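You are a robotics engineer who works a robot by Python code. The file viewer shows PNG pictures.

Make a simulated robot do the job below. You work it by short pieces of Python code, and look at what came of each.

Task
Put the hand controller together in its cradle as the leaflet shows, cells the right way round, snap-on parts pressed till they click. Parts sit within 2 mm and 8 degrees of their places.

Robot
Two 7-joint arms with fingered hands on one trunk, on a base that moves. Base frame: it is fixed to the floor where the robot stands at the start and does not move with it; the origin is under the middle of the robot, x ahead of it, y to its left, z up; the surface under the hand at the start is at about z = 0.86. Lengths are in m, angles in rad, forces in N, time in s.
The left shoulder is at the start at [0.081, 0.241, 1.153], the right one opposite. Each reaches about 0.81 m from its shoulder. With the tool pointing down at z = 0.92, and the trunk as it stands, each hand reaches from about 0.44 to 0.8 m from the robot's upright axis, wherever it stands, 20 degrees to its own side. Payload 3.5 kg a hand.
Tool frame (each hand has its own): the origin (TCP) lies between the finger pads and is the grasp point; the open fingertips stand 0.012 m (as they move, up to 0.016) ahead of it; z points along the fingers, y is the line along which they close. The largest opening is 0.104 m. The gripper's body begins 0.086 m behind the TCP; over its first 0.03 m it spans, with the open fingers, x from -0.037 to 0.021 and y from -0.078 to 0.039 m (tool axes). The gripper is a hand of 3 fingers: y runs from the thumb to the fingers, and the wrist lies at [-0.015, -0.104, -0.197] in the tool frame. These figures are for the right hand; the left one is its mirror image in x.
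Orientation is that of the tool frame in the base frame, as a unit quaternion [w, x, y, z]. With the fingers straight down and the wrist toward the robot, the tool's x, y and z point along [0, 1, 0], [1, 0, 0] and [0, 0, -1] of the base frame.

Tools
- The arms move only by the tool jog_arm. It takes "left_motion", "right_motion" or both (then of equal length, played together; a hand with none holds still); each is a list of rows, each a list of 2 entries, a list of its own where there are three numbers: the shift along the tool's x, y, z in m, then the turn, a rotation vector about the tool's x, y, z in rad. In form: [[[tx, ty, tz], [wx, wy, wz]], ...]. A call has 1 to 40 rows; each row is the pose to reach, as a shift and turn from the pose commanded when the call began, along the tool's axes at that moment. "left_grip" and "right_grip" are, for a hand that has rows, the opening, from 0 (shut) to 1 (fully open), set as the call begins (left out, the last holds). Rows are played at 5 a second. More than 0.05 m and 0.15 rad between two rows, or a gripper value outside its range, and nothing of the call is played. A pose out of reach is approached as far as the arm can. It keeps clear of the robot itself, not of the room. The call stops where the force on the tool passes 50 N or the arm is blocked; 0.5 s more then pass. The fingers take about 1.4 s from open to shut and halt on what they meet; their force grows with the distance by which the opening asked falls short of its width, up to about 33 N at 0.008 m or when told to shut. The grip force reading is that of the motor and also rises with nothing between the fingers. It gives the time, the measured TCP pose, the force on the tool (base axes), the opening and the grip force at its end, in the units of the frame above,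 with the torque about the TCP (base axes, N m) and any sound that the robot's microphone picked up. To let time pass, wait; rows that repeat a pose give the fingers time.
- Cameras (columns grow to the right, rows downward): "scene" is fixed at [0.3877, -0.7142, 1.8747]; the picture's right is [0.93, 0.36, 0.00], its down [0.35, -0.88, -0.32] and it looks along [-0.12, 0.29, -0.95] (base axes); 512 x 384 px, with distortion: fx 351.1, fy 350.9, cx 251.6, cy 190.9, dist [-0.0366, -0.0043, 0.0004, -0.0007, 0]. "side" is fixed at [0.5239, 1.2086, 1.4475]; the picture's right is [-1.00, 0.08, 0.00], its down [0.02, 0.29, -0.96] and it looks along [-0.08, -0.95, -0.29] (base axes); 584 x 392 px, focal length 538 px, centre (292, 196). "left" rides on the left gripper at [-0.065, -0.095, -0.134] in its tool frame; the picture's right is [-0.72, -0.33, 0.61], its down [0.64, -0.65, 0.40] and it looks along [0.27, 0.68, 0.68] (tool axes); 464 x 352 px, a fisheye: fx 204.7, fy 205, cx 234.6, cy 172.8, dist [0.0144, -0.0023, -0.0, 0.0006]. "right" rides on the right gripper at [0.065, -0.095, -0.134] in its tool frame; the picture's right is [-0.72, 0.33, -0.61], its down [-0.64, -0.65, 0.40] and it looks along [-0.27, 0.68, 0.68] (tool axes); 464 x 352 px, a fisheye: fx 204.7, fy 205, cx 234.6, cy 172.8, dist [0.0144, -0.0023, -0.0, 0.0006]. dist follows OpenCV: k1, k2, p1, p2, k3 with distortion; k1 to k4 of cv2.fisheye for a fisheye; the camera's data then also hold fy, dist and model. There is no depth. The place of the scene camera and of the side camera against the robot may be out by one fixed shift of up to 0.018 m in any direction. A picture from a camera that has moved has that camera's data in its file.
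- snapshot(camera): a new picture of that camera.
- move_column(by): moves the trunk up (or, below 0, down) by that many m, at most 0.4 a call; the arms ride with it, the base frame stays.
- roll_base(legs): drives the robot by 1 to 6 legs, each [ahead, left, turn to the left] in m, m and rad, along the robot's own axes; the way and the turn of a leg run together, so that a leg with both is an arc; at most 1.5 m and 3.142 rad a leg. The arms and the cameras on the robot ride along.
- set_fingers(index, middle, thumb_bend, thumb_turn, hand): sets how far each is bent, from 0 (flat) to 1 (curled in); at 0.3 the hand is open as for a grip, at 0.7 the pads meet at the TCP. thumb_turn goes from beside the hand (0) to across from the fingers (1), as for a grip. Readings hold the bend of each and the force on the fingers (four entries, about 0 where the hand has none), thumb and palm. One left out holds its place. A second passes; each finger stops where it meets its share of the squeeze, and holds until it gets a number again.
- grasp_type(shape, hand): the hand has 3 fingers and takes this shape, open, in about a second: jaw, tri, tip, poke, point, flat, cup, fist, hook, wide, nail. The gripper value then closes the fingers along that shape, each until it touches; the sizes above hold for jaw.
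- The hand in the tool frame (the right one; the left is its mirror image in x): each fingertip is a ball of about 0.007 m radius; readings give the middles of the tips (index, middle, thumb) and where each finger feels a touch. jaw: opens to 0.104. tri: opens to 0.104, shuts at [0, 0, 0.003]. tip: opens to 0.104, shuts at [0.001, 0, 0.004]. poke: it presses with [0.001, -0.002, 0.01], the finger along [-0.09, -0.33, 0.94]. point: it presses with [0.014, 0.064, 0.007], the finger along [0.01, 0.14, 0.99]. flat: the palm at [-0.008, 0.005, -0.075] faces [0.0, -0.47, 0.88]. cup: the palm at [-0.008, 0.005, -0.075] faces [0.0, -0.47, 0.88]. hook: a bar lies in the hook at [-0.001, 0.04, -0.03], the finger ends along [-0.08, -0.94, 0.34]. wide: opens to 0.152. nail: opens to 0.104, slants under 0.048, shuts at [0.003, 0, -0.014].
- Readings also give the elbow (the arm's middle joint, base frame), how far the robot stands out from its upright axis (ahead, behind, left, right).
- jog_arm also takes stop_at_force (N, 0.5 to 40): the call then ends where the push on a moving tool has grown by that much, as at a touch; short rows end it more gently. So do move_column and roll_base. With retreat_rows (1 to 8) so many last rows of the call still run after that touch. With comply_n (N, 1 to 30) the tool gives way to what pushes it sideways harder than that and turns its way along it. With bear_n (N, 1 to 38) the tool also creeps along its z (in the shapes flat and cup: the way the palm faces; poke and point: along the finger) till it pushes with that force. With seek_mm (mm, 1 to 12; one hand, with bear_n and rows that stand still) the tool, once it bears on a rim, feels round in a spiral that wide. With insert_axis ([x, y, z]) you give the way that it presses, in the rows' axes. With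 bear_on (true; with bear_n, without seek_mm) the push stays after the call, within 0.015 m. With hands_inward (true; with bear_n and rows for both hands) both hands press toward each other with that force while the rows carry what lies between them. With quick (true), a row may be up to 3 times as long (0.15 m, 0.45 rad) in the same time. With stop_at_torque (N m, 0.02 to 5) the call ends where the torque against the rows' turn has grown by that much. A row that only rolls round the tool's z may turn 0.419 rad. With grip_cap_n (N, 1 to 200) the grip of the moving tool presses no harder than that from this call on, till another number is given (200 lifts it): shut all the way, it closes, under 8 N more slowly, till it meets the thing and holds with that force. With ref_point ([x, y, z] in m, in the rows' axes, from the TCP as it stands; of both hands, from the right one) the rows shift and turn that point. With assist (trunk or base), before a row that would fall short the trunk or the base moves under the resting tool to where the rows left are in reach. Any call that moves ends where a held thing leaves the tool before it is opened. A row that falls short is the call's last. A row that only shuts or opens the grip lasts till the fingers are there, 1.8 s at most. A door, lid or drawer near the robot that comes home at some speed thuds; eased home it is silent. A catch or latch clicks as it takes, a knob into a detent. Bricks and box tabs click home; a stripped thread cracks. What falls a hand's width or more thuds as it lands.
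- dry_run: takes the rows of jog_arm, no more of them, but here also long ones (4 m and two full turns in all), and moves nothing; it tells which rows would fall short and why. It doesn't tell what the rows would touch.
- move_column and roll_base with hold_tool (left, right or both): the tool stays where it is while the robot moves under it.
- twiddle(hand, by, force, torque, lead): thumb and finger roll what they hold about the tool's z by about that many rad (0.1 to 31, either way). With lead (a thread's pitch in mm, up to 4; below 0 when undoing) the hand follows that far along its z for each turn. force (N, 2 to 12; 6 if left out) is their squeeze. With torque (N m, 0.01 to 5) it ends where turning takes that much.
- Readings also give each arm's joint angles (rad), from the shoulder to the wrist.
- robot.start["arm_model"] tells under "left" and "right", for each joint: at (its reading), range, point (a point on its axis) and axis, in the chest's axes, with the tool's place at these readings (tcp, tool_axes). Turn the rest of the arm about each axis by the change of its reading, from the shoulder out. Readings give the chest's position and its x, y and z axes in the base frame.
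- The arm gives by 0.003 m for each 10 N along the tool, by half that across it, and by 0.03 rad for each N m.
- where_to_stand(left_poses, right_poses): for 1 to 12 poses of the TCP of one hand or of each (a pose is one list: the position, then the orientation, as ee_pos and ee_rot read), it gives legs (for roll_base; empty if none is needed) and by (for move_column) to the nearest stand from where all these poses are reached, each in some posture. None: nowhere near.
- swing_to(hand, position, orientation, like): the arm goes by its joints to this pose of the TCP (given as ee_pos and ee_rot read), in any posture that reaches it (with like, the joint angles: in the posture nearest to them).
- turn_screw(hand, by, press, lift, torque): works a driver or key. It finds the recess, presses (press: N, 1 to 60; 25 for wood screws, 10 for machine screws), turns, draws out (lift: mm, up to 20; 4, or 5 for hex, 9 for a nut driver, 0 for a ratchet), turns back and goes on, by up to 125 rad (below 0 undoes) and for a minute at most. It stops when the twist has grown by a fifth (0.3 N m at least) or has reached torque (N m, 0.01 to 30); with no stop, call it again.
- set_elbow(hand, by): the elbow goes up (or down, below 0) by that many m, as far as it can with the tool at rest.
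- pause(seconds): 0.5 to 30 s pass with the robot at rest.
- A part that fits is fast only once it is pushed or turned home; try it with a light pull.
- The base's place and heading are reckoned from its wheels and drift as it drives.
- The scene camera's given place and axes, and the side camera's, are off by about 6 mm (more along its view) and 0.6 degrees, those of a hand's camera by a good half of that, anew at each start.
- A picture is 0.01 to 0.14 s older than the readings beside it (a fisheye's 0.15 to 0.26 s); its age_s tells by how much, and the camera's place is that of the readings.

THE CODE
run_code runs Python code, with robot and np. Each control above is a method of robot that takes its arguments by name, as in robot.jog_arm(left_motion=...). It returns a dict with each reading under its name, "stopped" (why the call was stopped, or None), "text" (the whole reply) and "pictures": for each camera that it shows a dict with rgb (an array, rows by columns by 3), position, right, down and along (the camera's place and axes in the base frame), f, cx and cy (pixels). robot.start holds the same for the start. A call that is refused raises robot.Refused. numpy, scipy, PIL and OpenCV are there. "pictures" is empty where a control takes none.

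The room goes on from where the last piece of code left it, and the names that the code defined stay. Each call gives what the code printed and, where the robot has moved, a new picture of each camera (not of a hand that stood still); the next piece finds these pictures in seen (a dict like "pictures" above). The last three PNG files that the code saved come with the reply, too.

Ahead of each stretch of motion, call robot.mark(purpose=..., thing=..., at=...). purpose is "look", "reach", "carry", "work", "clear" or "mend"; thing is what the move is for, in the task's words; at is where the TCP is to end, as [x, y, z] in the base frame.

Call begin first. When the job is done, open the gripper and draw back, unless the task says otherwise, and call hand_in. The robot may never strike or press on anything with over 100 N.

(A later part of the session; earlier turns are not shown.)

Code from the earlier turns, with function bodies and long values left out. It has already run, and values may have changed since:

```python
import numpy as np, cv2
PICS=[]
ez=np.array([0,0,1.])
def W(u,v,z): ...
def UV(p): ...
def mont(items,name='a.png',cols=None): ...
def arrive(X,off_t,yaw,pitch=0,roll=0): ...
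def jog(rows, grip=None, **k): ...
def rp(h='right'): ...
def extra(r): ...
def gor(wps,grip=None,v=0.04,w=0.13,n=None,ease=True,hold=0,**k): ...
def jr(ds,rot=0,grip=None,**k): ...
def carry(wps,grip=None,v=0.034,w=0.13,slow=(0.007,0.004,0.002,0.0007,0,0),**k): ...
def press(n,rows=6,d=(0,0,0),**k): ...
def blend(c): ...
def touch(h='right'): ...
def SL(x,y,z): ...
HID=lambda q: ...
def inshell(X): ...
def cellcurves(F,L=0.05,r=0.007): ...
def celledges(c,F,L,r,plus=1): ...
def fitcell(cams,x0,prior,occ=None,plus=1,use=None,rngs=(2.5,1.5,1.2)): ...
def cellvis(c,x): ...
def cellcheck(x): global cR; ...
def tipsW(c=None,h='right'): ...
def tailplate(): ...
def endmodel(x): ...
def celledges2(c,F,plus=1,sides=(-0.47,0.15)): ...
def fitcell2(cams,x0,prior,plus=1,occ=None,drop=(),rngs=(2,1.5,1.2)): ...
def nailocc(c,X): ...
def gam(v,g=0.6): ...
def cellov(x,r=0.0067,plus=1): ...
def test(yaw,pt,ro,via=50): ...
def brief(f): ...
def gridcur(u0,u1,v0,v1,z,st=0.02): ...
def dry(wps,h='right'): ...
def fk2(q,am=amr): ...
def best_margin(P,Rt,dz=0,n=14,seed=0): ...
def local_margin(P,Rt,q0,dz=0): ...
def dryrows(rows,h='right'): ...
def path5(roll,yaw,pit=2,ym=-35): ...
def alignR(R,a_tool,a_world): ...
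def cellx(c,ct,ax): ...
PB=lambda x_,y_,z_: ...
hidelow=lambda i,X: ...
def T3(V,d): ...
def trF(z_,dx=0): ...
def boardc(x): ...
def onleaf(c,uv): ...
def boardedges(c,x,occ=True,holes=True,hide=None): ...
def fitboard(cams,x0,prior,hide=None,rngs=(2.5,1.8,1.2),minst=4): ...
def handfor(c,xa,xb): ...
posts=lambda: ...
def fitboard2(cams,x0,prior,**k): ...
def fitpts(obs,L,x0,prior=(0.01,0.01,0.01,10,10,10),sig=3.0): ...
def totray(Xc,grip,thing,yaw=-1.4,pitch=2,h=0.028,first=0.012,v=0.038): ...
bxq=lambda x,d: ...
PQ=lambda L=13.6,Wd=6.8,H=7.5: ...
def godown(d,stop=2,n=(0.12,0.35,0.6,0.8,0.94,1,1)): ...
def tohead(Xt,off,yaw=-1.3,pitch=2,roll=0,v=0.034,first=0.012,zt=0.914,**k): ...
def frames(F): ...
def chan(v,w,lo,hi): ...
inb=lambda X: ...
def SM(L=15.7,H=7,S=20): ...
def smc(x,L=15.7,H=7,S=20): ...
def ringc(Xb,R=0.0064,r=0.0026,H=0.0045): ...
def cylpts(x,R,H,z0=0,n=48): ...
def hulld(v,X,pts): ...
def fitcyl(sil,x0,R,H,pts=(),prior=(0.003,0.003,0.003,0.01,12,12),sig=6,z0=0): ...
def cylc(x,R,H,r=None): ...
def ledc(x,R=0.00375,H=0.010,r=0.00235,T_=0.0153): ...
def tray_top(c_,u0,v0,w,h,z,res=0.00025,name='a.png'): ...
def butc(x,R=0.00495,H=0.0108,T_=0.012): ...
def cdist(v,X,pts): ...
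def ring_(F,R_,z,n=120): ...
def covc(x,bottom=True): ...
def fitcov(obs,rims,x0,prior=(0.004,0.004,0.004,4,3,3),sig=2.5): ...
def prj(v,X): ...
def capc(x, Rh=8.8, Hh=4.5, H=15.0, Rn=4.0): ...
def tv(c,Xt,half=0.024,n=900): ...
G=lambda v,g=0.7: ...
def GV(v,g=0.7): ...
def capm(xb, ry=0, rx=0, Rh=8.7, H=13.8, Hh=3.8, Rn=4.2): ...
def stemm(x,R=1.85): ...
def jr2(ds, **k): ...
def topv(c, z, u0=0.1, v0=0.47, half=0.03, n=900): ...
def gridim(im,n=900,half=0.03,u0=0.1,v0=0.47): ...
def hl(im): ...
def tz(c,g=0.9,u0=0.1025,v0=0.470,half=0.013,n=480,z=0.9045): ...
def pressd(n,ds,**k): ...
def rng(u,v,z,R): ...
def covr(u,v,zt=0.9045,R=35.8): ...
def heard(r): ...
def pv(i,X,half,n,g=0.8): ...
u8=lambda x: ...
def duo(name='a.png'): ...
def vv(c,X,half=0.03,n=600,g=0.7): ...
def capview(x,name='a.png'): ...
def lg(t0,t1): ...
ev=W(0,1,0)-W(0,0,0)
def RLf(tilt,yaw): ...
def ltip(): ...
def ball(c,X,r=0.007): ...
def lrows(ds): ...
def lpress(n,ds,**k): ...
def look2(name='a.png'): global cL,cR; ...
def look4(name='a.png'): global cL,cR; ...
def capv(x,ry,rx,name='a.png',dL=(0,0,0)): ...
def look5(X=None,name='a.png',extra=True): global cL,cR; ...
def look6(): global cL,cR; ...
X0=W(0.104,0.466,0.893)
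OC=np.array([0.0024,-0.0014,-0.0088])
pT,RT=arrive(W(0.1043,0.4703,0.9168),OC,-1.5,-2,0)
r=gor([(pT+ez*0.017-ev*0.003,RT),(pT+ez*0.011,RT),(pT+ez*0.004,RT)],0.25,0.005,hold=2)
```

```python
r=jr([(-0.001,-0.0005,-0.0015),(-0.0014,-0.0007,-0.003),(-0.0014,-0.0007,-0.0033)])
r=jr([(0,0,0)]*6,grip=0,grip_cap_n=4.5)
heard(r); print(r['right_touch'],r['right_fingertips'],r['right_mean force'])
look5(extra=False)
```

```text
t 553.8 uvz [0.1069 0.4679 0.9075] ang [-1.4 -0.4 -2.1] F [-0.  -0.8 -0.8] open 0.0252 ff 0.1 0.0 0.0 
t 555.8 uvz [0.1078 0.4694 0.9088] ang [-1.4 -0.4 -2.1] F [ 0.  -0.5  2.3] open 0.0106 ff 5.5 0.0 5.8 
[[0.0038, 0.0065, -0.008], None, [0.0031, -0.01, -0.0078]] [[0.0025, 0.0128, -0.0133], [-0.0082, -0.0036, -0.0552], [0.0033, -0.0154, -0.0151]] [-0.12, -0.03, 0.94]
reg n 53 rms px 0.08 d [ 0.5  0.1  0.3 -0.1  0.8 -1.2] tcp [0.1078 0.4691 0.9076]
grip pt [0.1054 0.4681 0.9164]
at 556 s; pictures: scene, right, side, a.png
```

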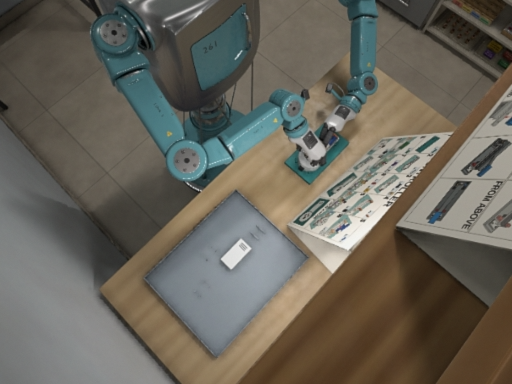

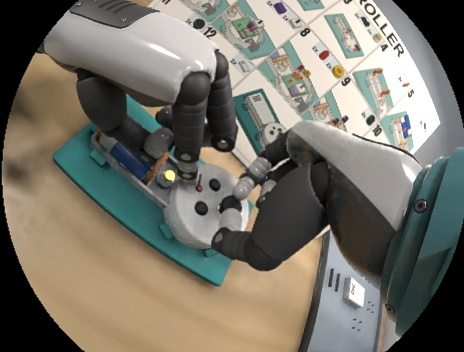

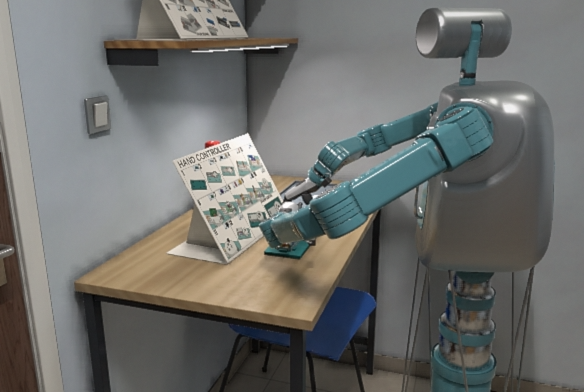

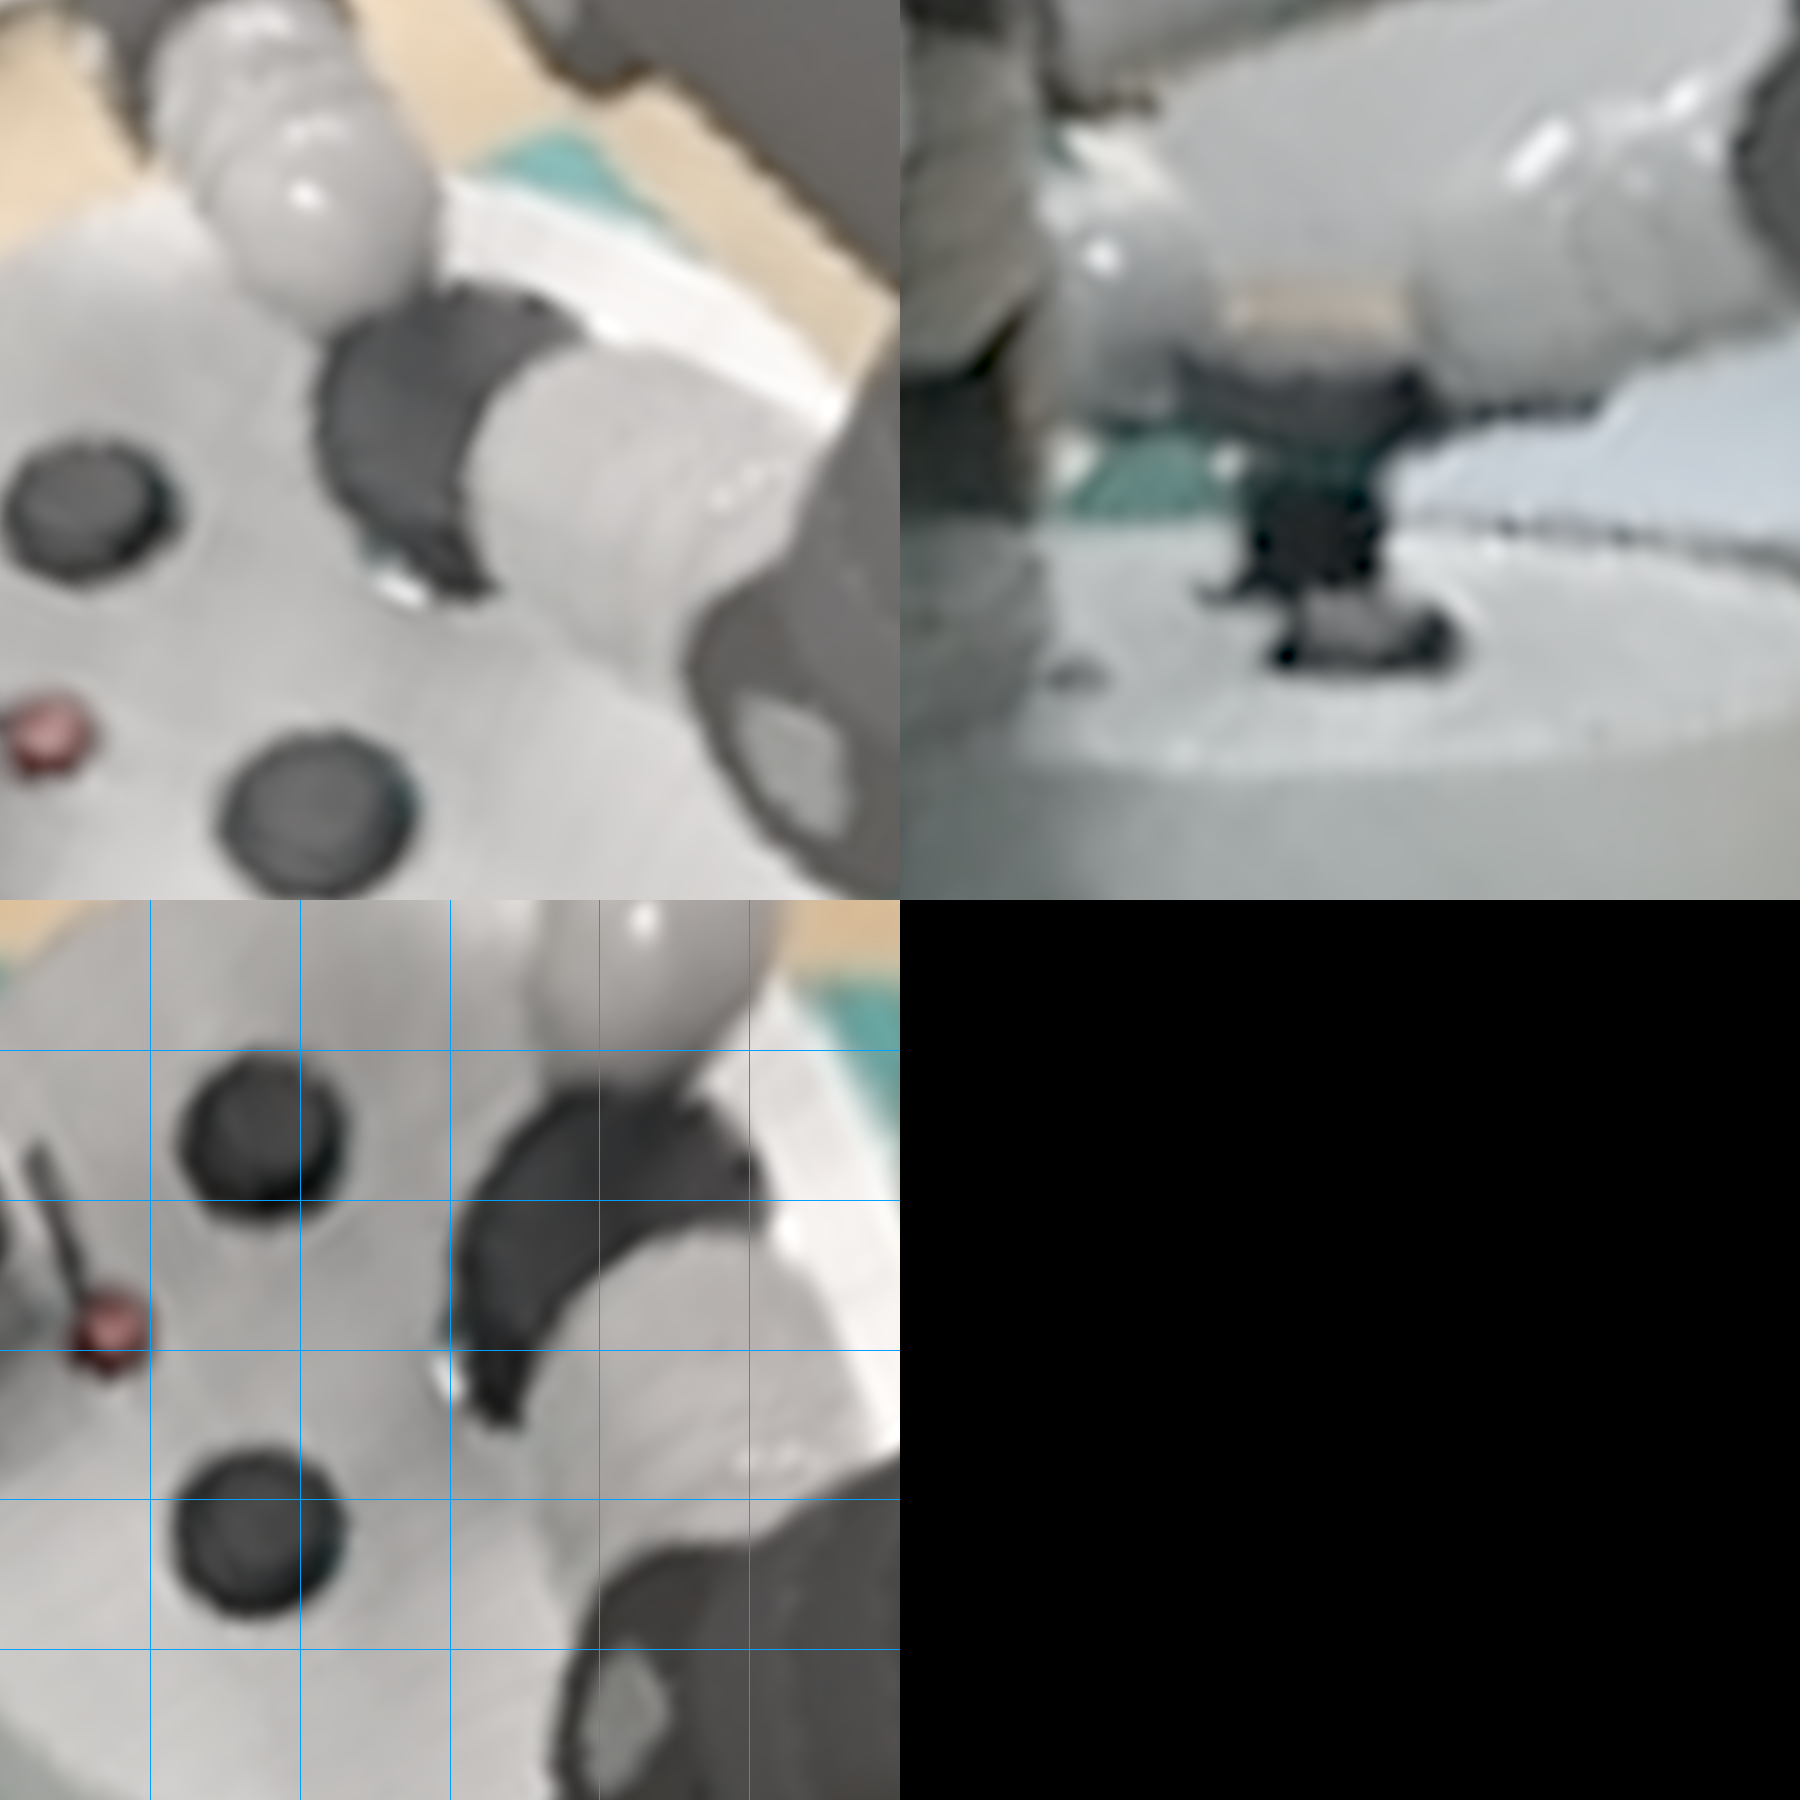

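```python
robot.mark(purpose='work',thing='stick cap (light pull)',at=list(W(0.1075,0.470,0.914)))
r=jr([(0,0.0004,0.0008),(0,0.0008,0.0018),(0,0.0009,0.0028),(0,0.0009,0.0037),(0,0.0009,0.0045),(0,0.0009,0.0052),(0,0.0009,0.0052),(0,0.0009,0.0052)],stop_at_force=2.6)
heard(r); print(r['right_touch'],r['right_fingertips'],r.get('right_mean force'))
look5(extra=False)
```

```text
t 557.6 uvz [0.106  0.4703 0.912 ] ang [-1.4 -0.3 -2. ] F [ 1.   0.3 -2.8] open 0.0097 ff 4.0 0.0 4.1 
[[0.0025, 0.0066, -0.007], None, [0.0021, -0.0103, -0.0069]] [[0.0025, 0.0128, -0.0133], [-0.0082, -0.0036, -0.0552], [0.0034, -0.0148, -0.014]] [-0.22, -0.49, -1.79]
reg n 52 rms px 0.07 d [ 0.2 -0.6 -0.2 -0.7 -1.9 -0.3] tcp [0.1071 0.471  0.9109]
grip pt [0.1047 0.4699 0.9197]
at 558 s; pictures: scene, right, side, a.png
```

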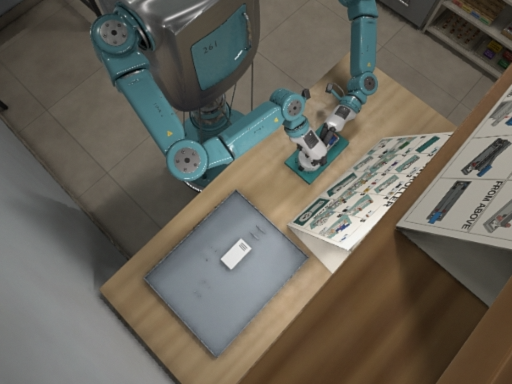

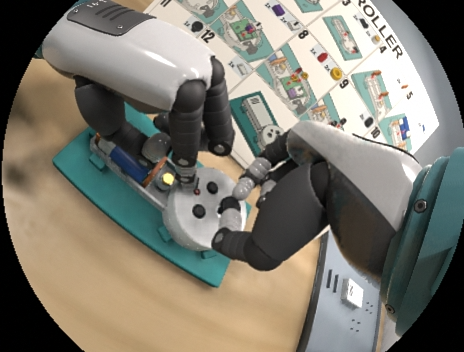

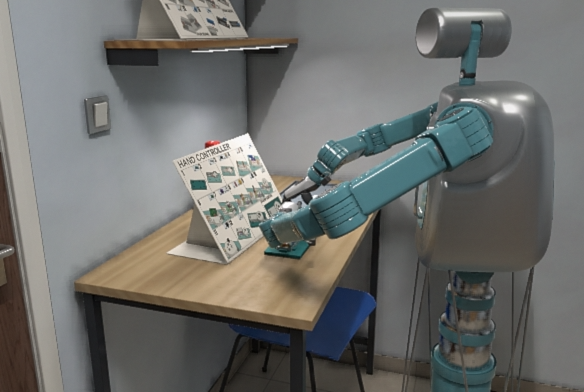

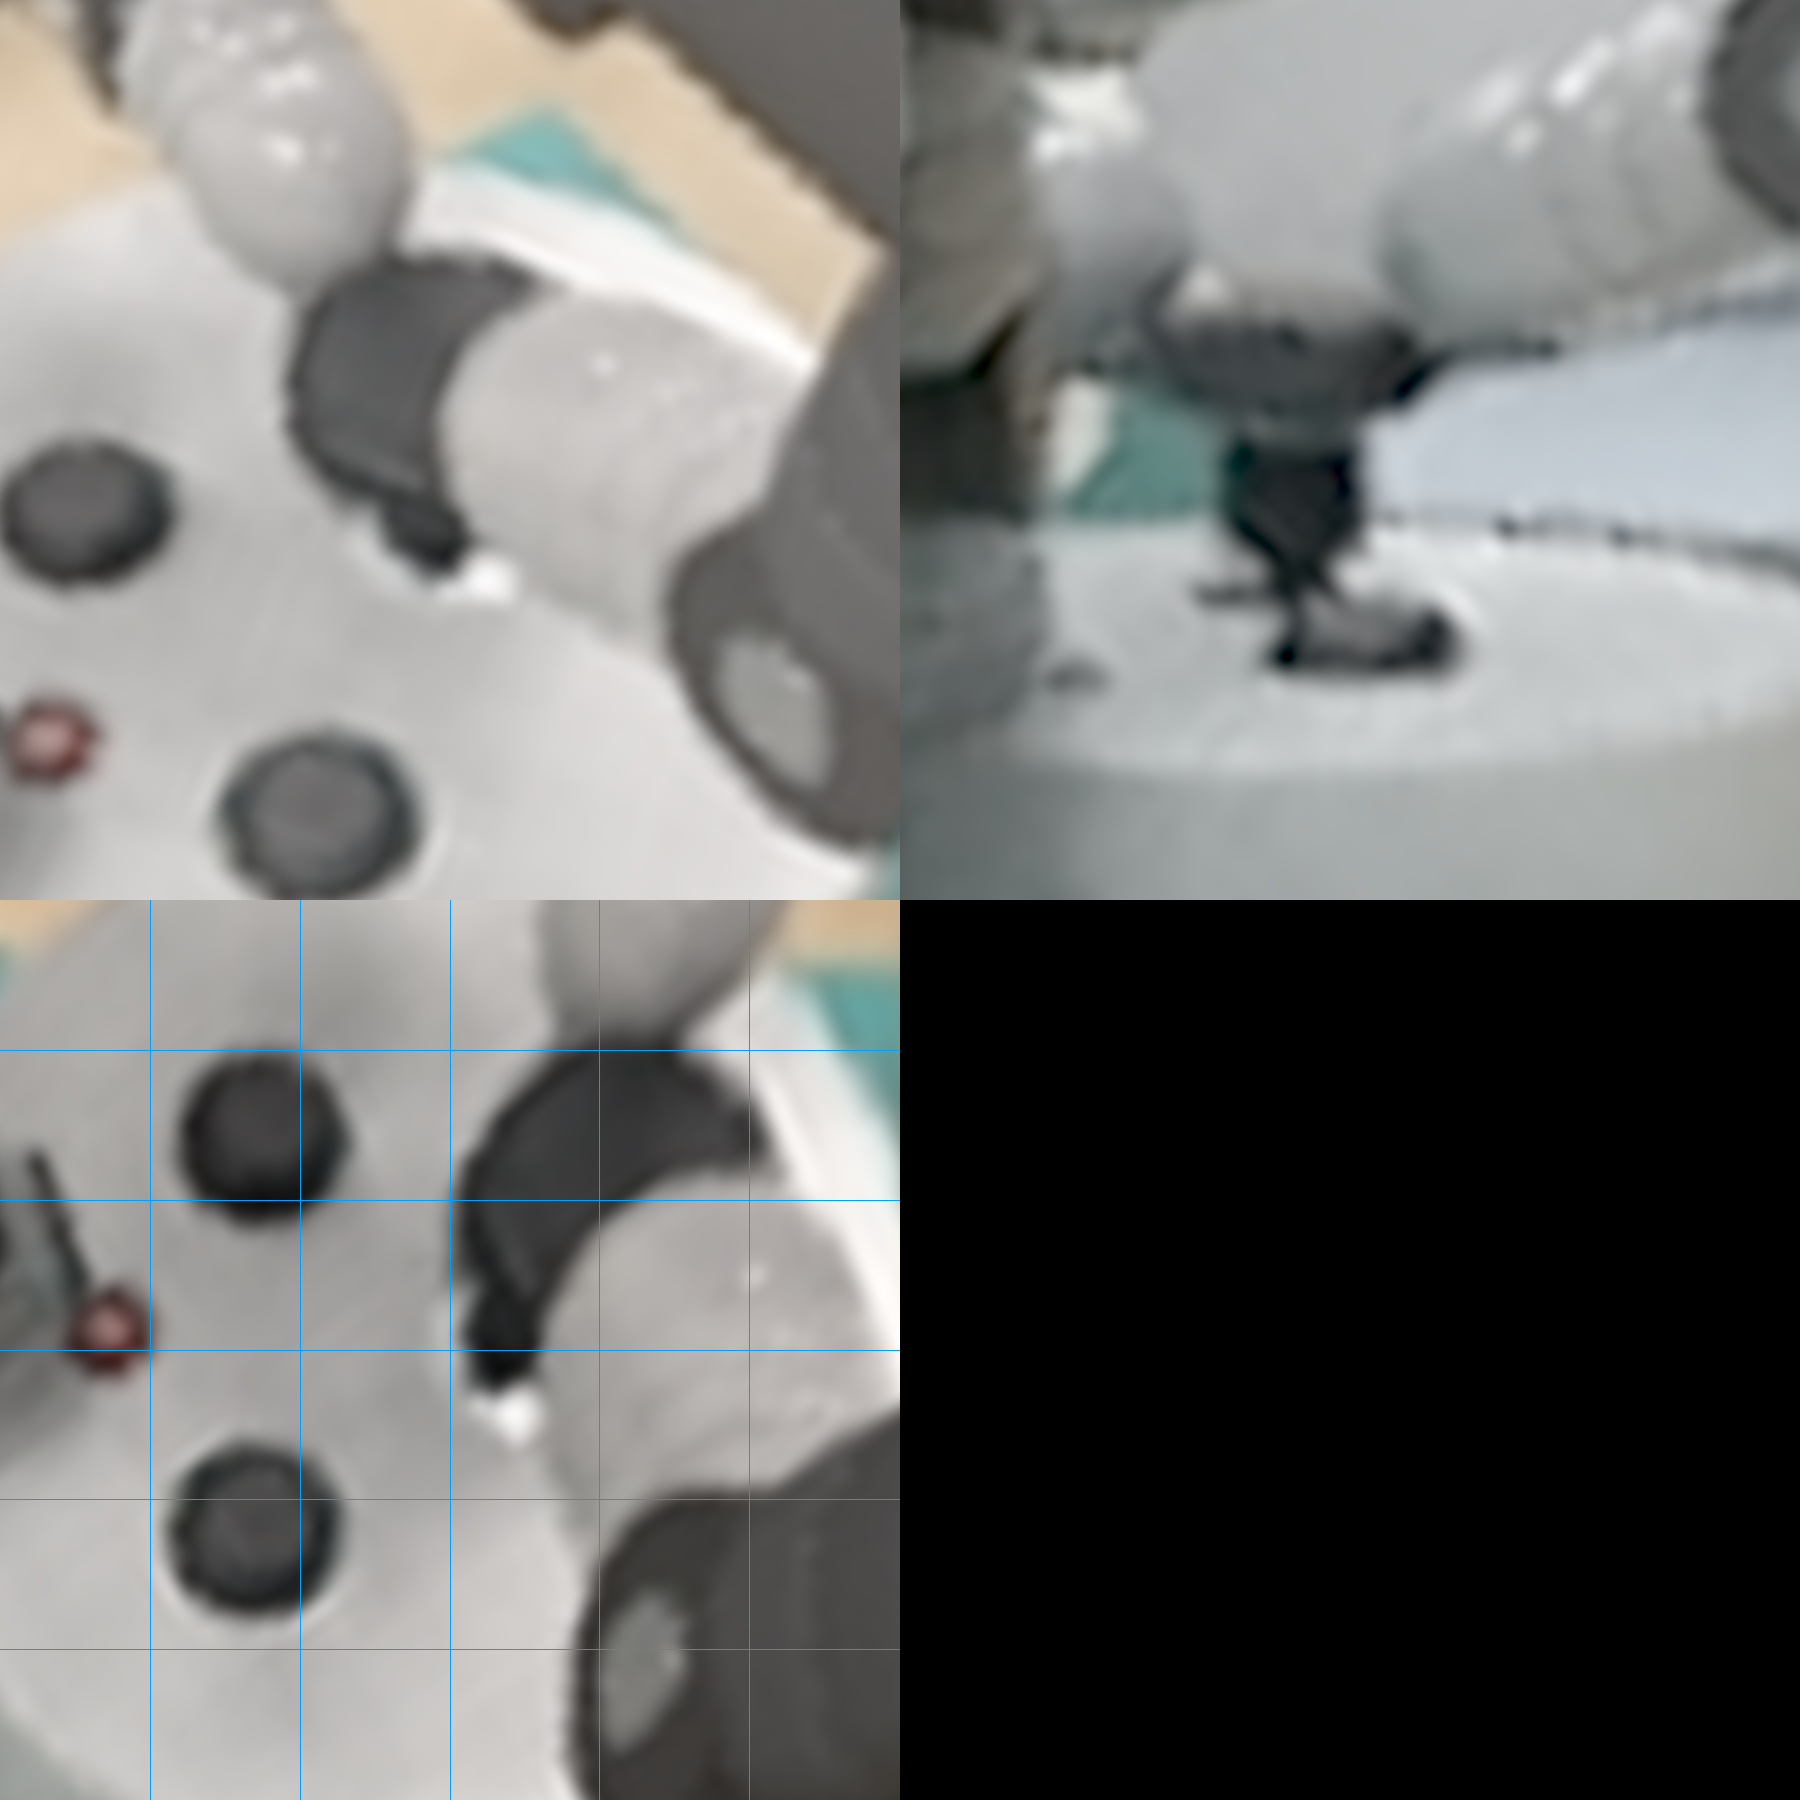

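```python
robot.mark(purpose='mend',thing='stick module',at=list(W(0.107,0.471,0.9088)))
r=jr([(0,0,-0.0007),(0,0,-0.0015),(0,0,-0.0022),(0,0,-0.0028),(0,0,-0.0028),(0,0,-0.0028),(0,0,-0.0028)])
heard(r); print(r['right_touch'],r.get('right_mean force'))
look5(extra=False)
```

```text
t 559.1 uvz [0.1066 0.4702 0.9105] ang [-1.4 -0.4 -2.1] F [-0.1  0.5 -0.3] open 0.0103 ff 5.2 0.0 4.9 
[[0.0026, 0.0081, -0.0085], None, [0.0024, -0.01, -0.0082]] [-0.01, 0.11, 0.11]
reg n 52 rms px 0.07 d [ 0.9  0.   0.  -0.4  0.1 -0.1] tcp [0.1069 0.4704 0.9103]
grip pt [0.1045 0.4694 0.9191]
at 559 s; pictures: scene, side, a.png
```

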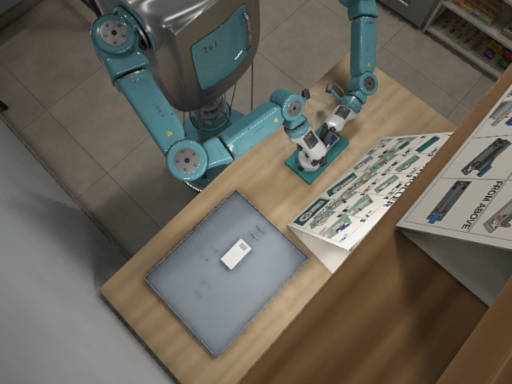

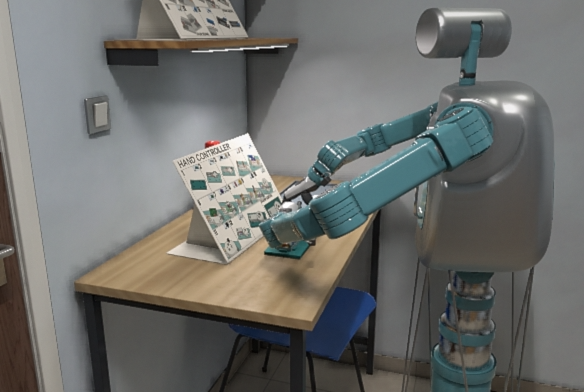

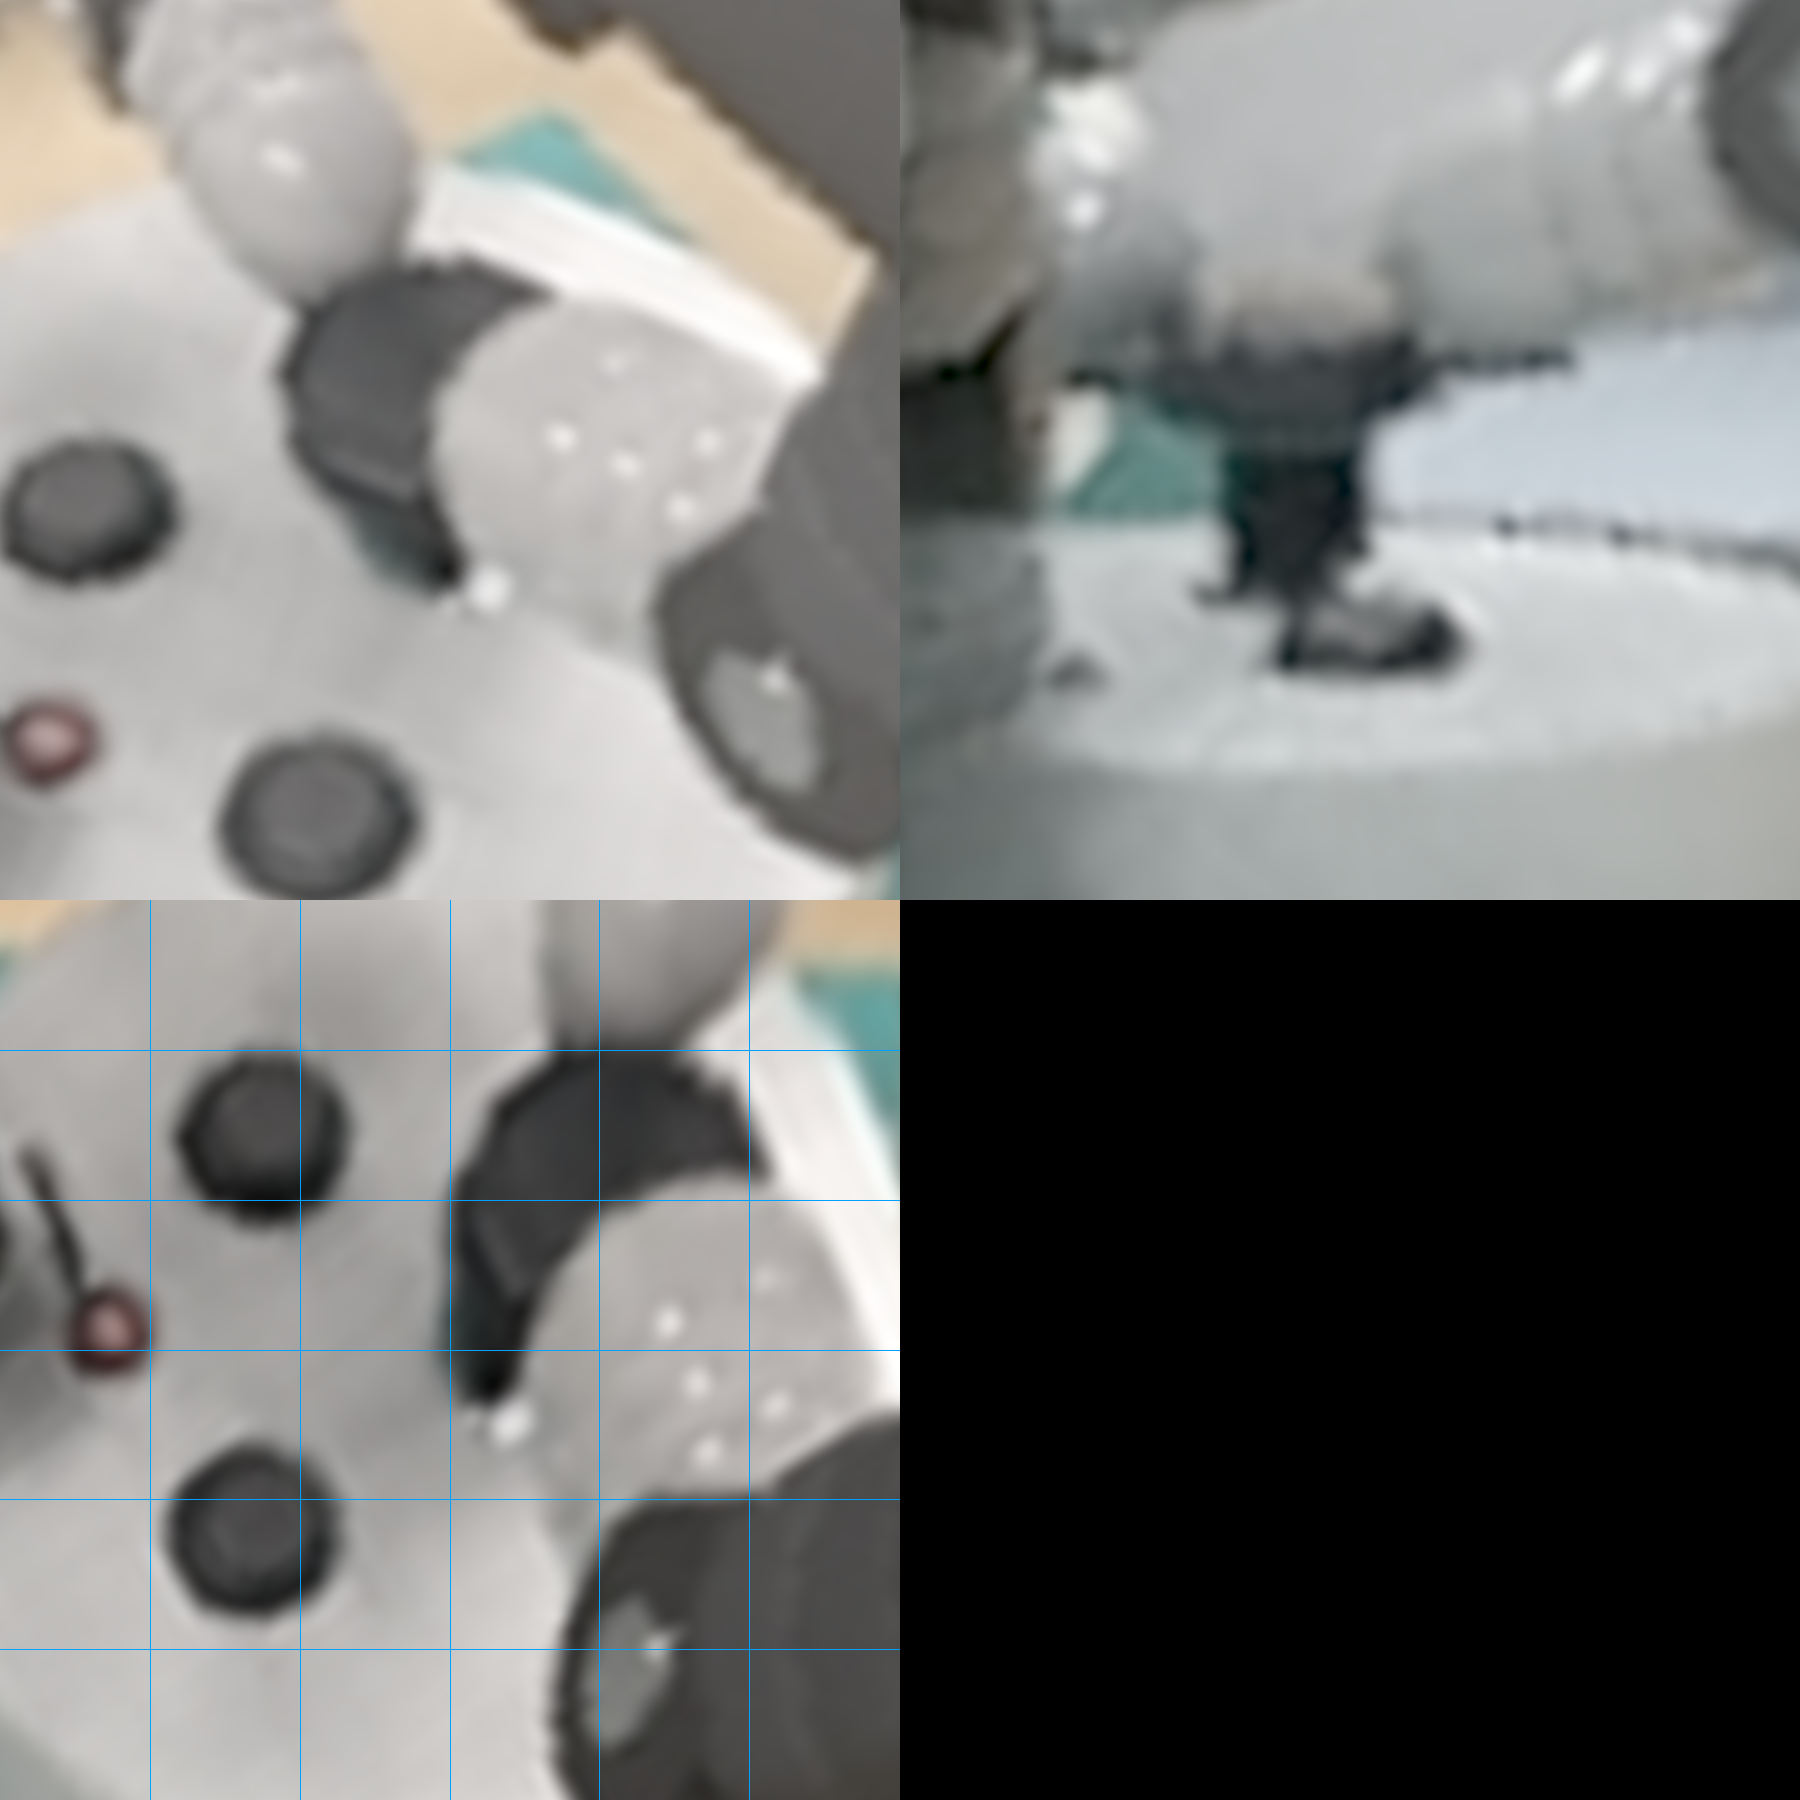

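```python
r=pressd(2,[(0,0,0)]*6)
heard(r); print(r['right_touch'],r.get('right_mean force'))
look5(extra=False)
```

```text
t 560.6 uvz [0.1065 0.4698 0.9079] ang [-1.4 -0.4 -2.1] F [ 0.3 -0.4  1.5] open 0.0114 ff 6.7 0.0 5.8 
[[0.0014, 0.0086, -0.008], None, [0.0021, -0.0083, -0.0077]] [0.09, -0.45, 1.53]
reg n 53 rms px 0.06 d [ 0.4 -0.8  0.2 -0.4 -0.5 -1.5] tcp [0.107  0.4704 0.908 ]
grip pt [0.1046 0.4694 0.9169]
at 561 s; pictures: scene, side, a.png
```

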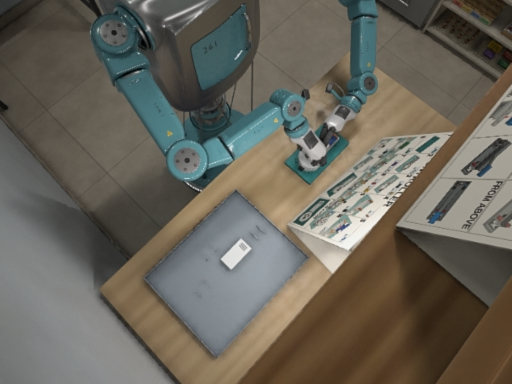

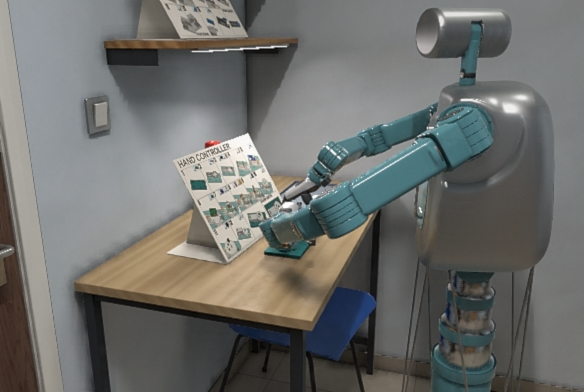

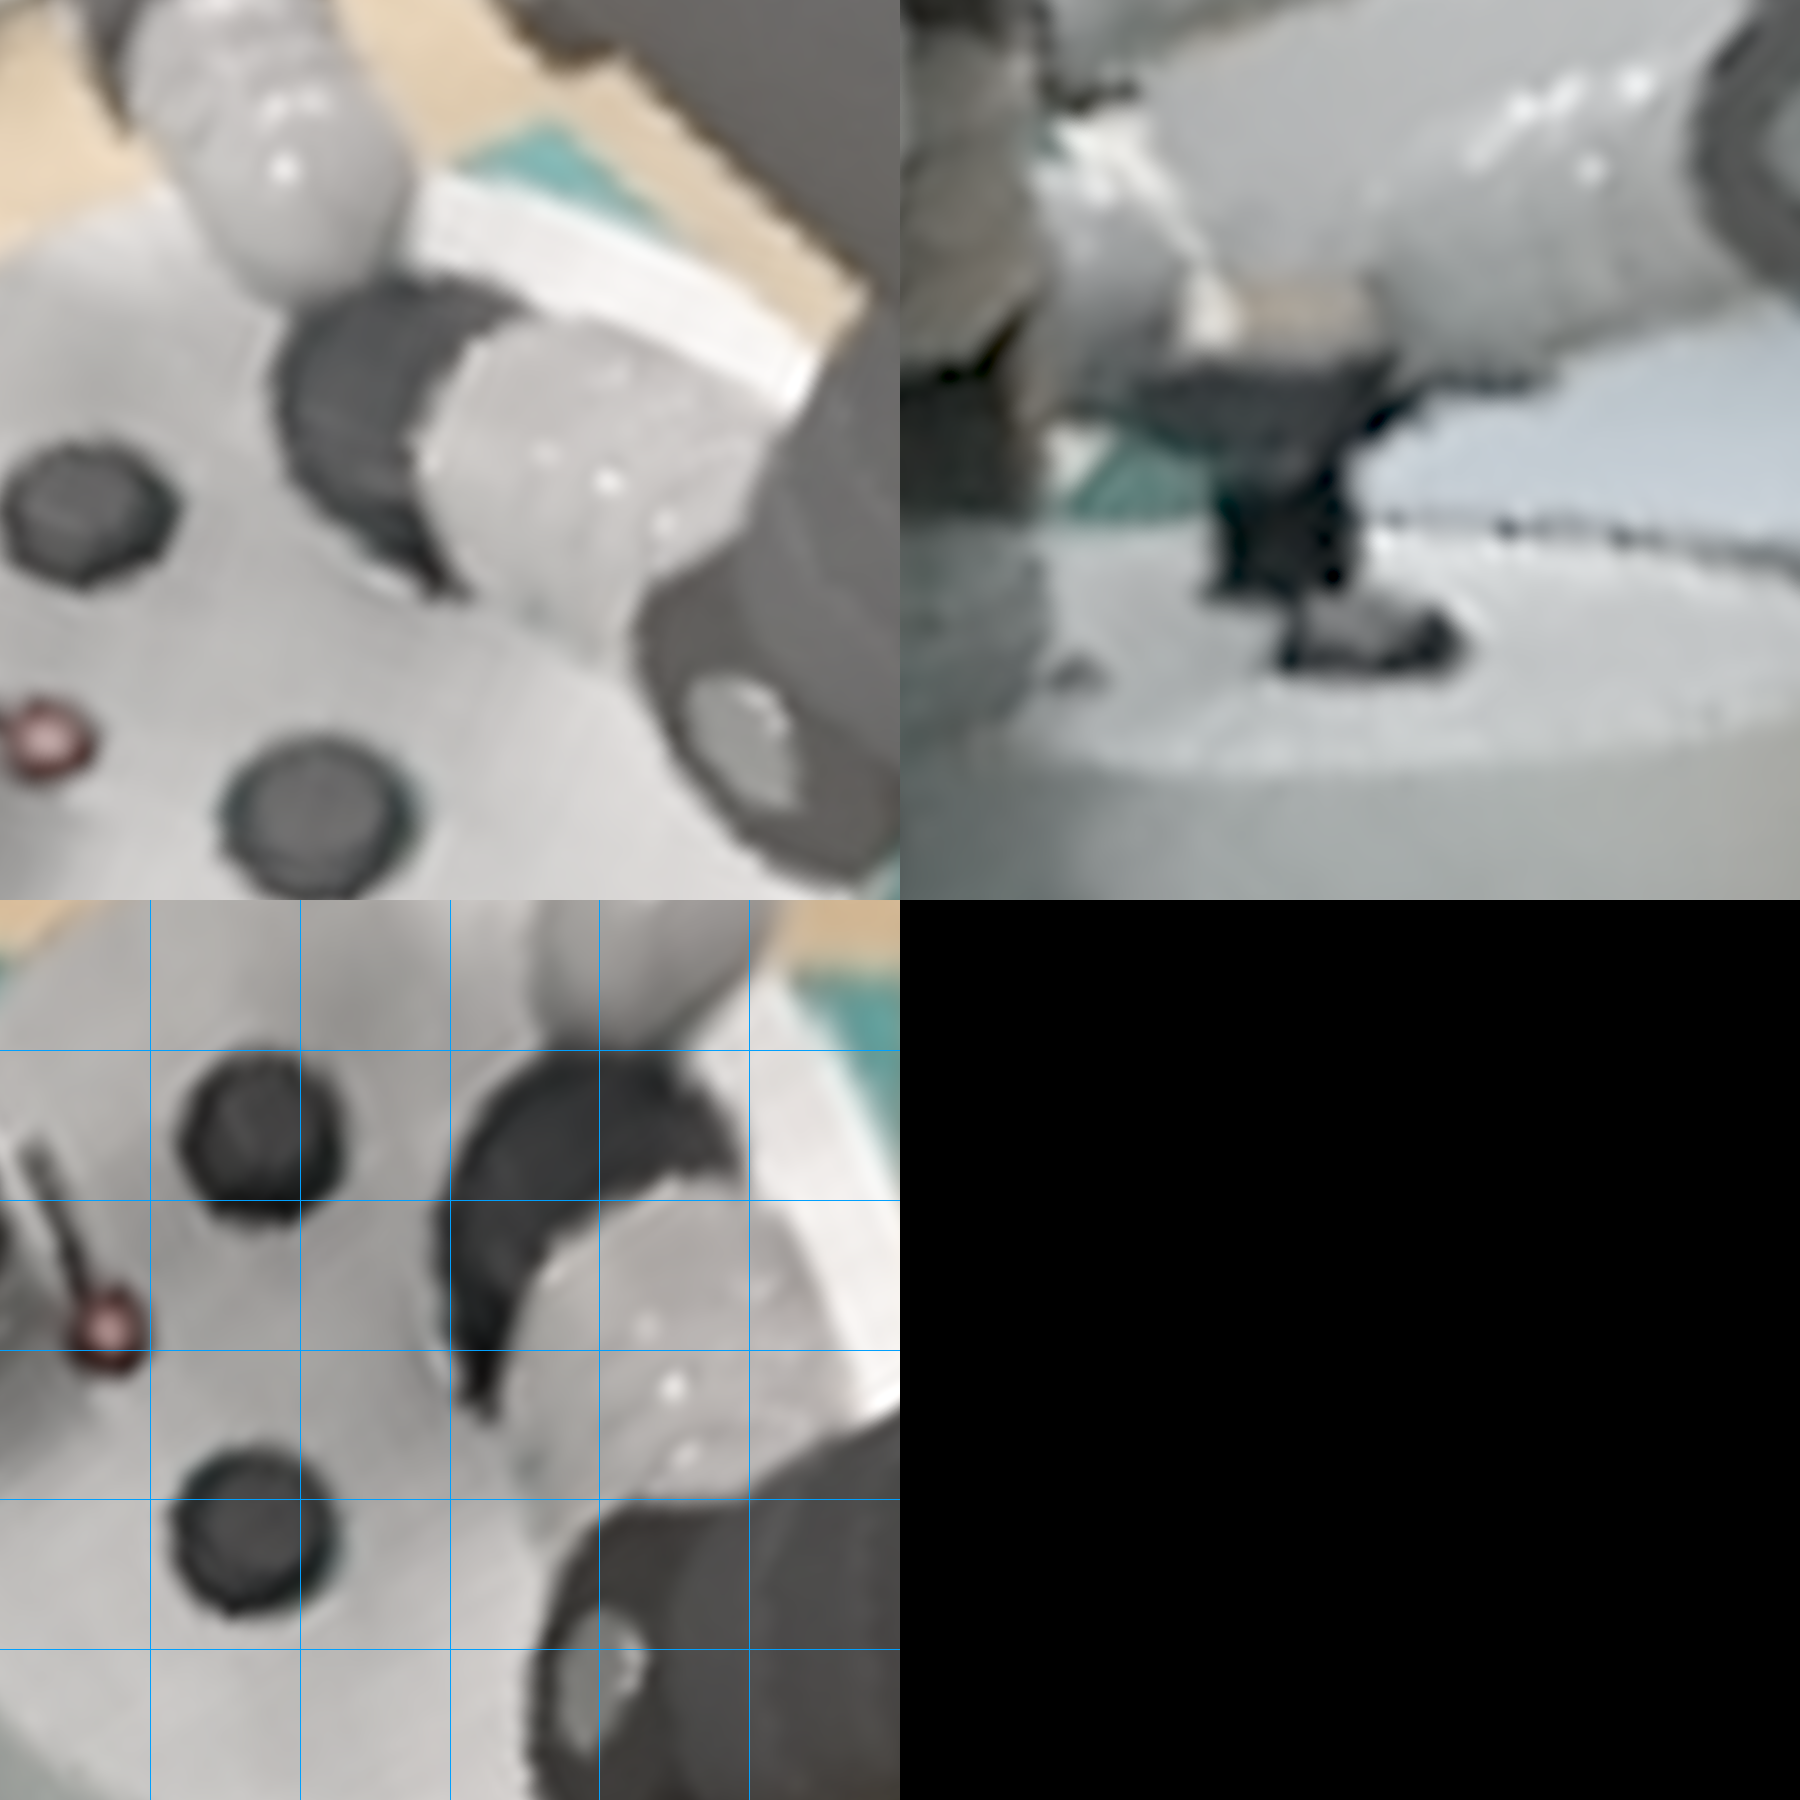

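```python
robot.mark(purpose='mend',thing='stick module',at=list(W(0.107,0.4745,0.9108)))
r=jr([(0,0,0.001),(0,0,0.0022),(0,0,0.0032),(0,0,0.0035),(0,0,0.0035),(0,0,0.0035)])
heard(r); print(r['right_touch'],r.get('right_mean force'))
look5(extra=False)
```

```text
t 562.3 uvz [0.106  0.4709 0.9091] ang [-1.4 -0.4 -2.1] F [ 0.6 -0.1 -0.2] open 0.011 ff 5.1 0.0 4.9 
[[0.0026, 0.0077, -0.0081], None, [0.0022, -0.0097, -0.0071]] [-0.06, -0.05, -0.2]
reg n 52 rms px 0.07 d [-0.2  0.1  0.5 -1.3 -1.1 -1.2] tcp [0.1068 0.4708 0.9102]
grip pt [0.1044 0.4698 0.9191]
at 562 s; pictures: scene, side, a.png
```

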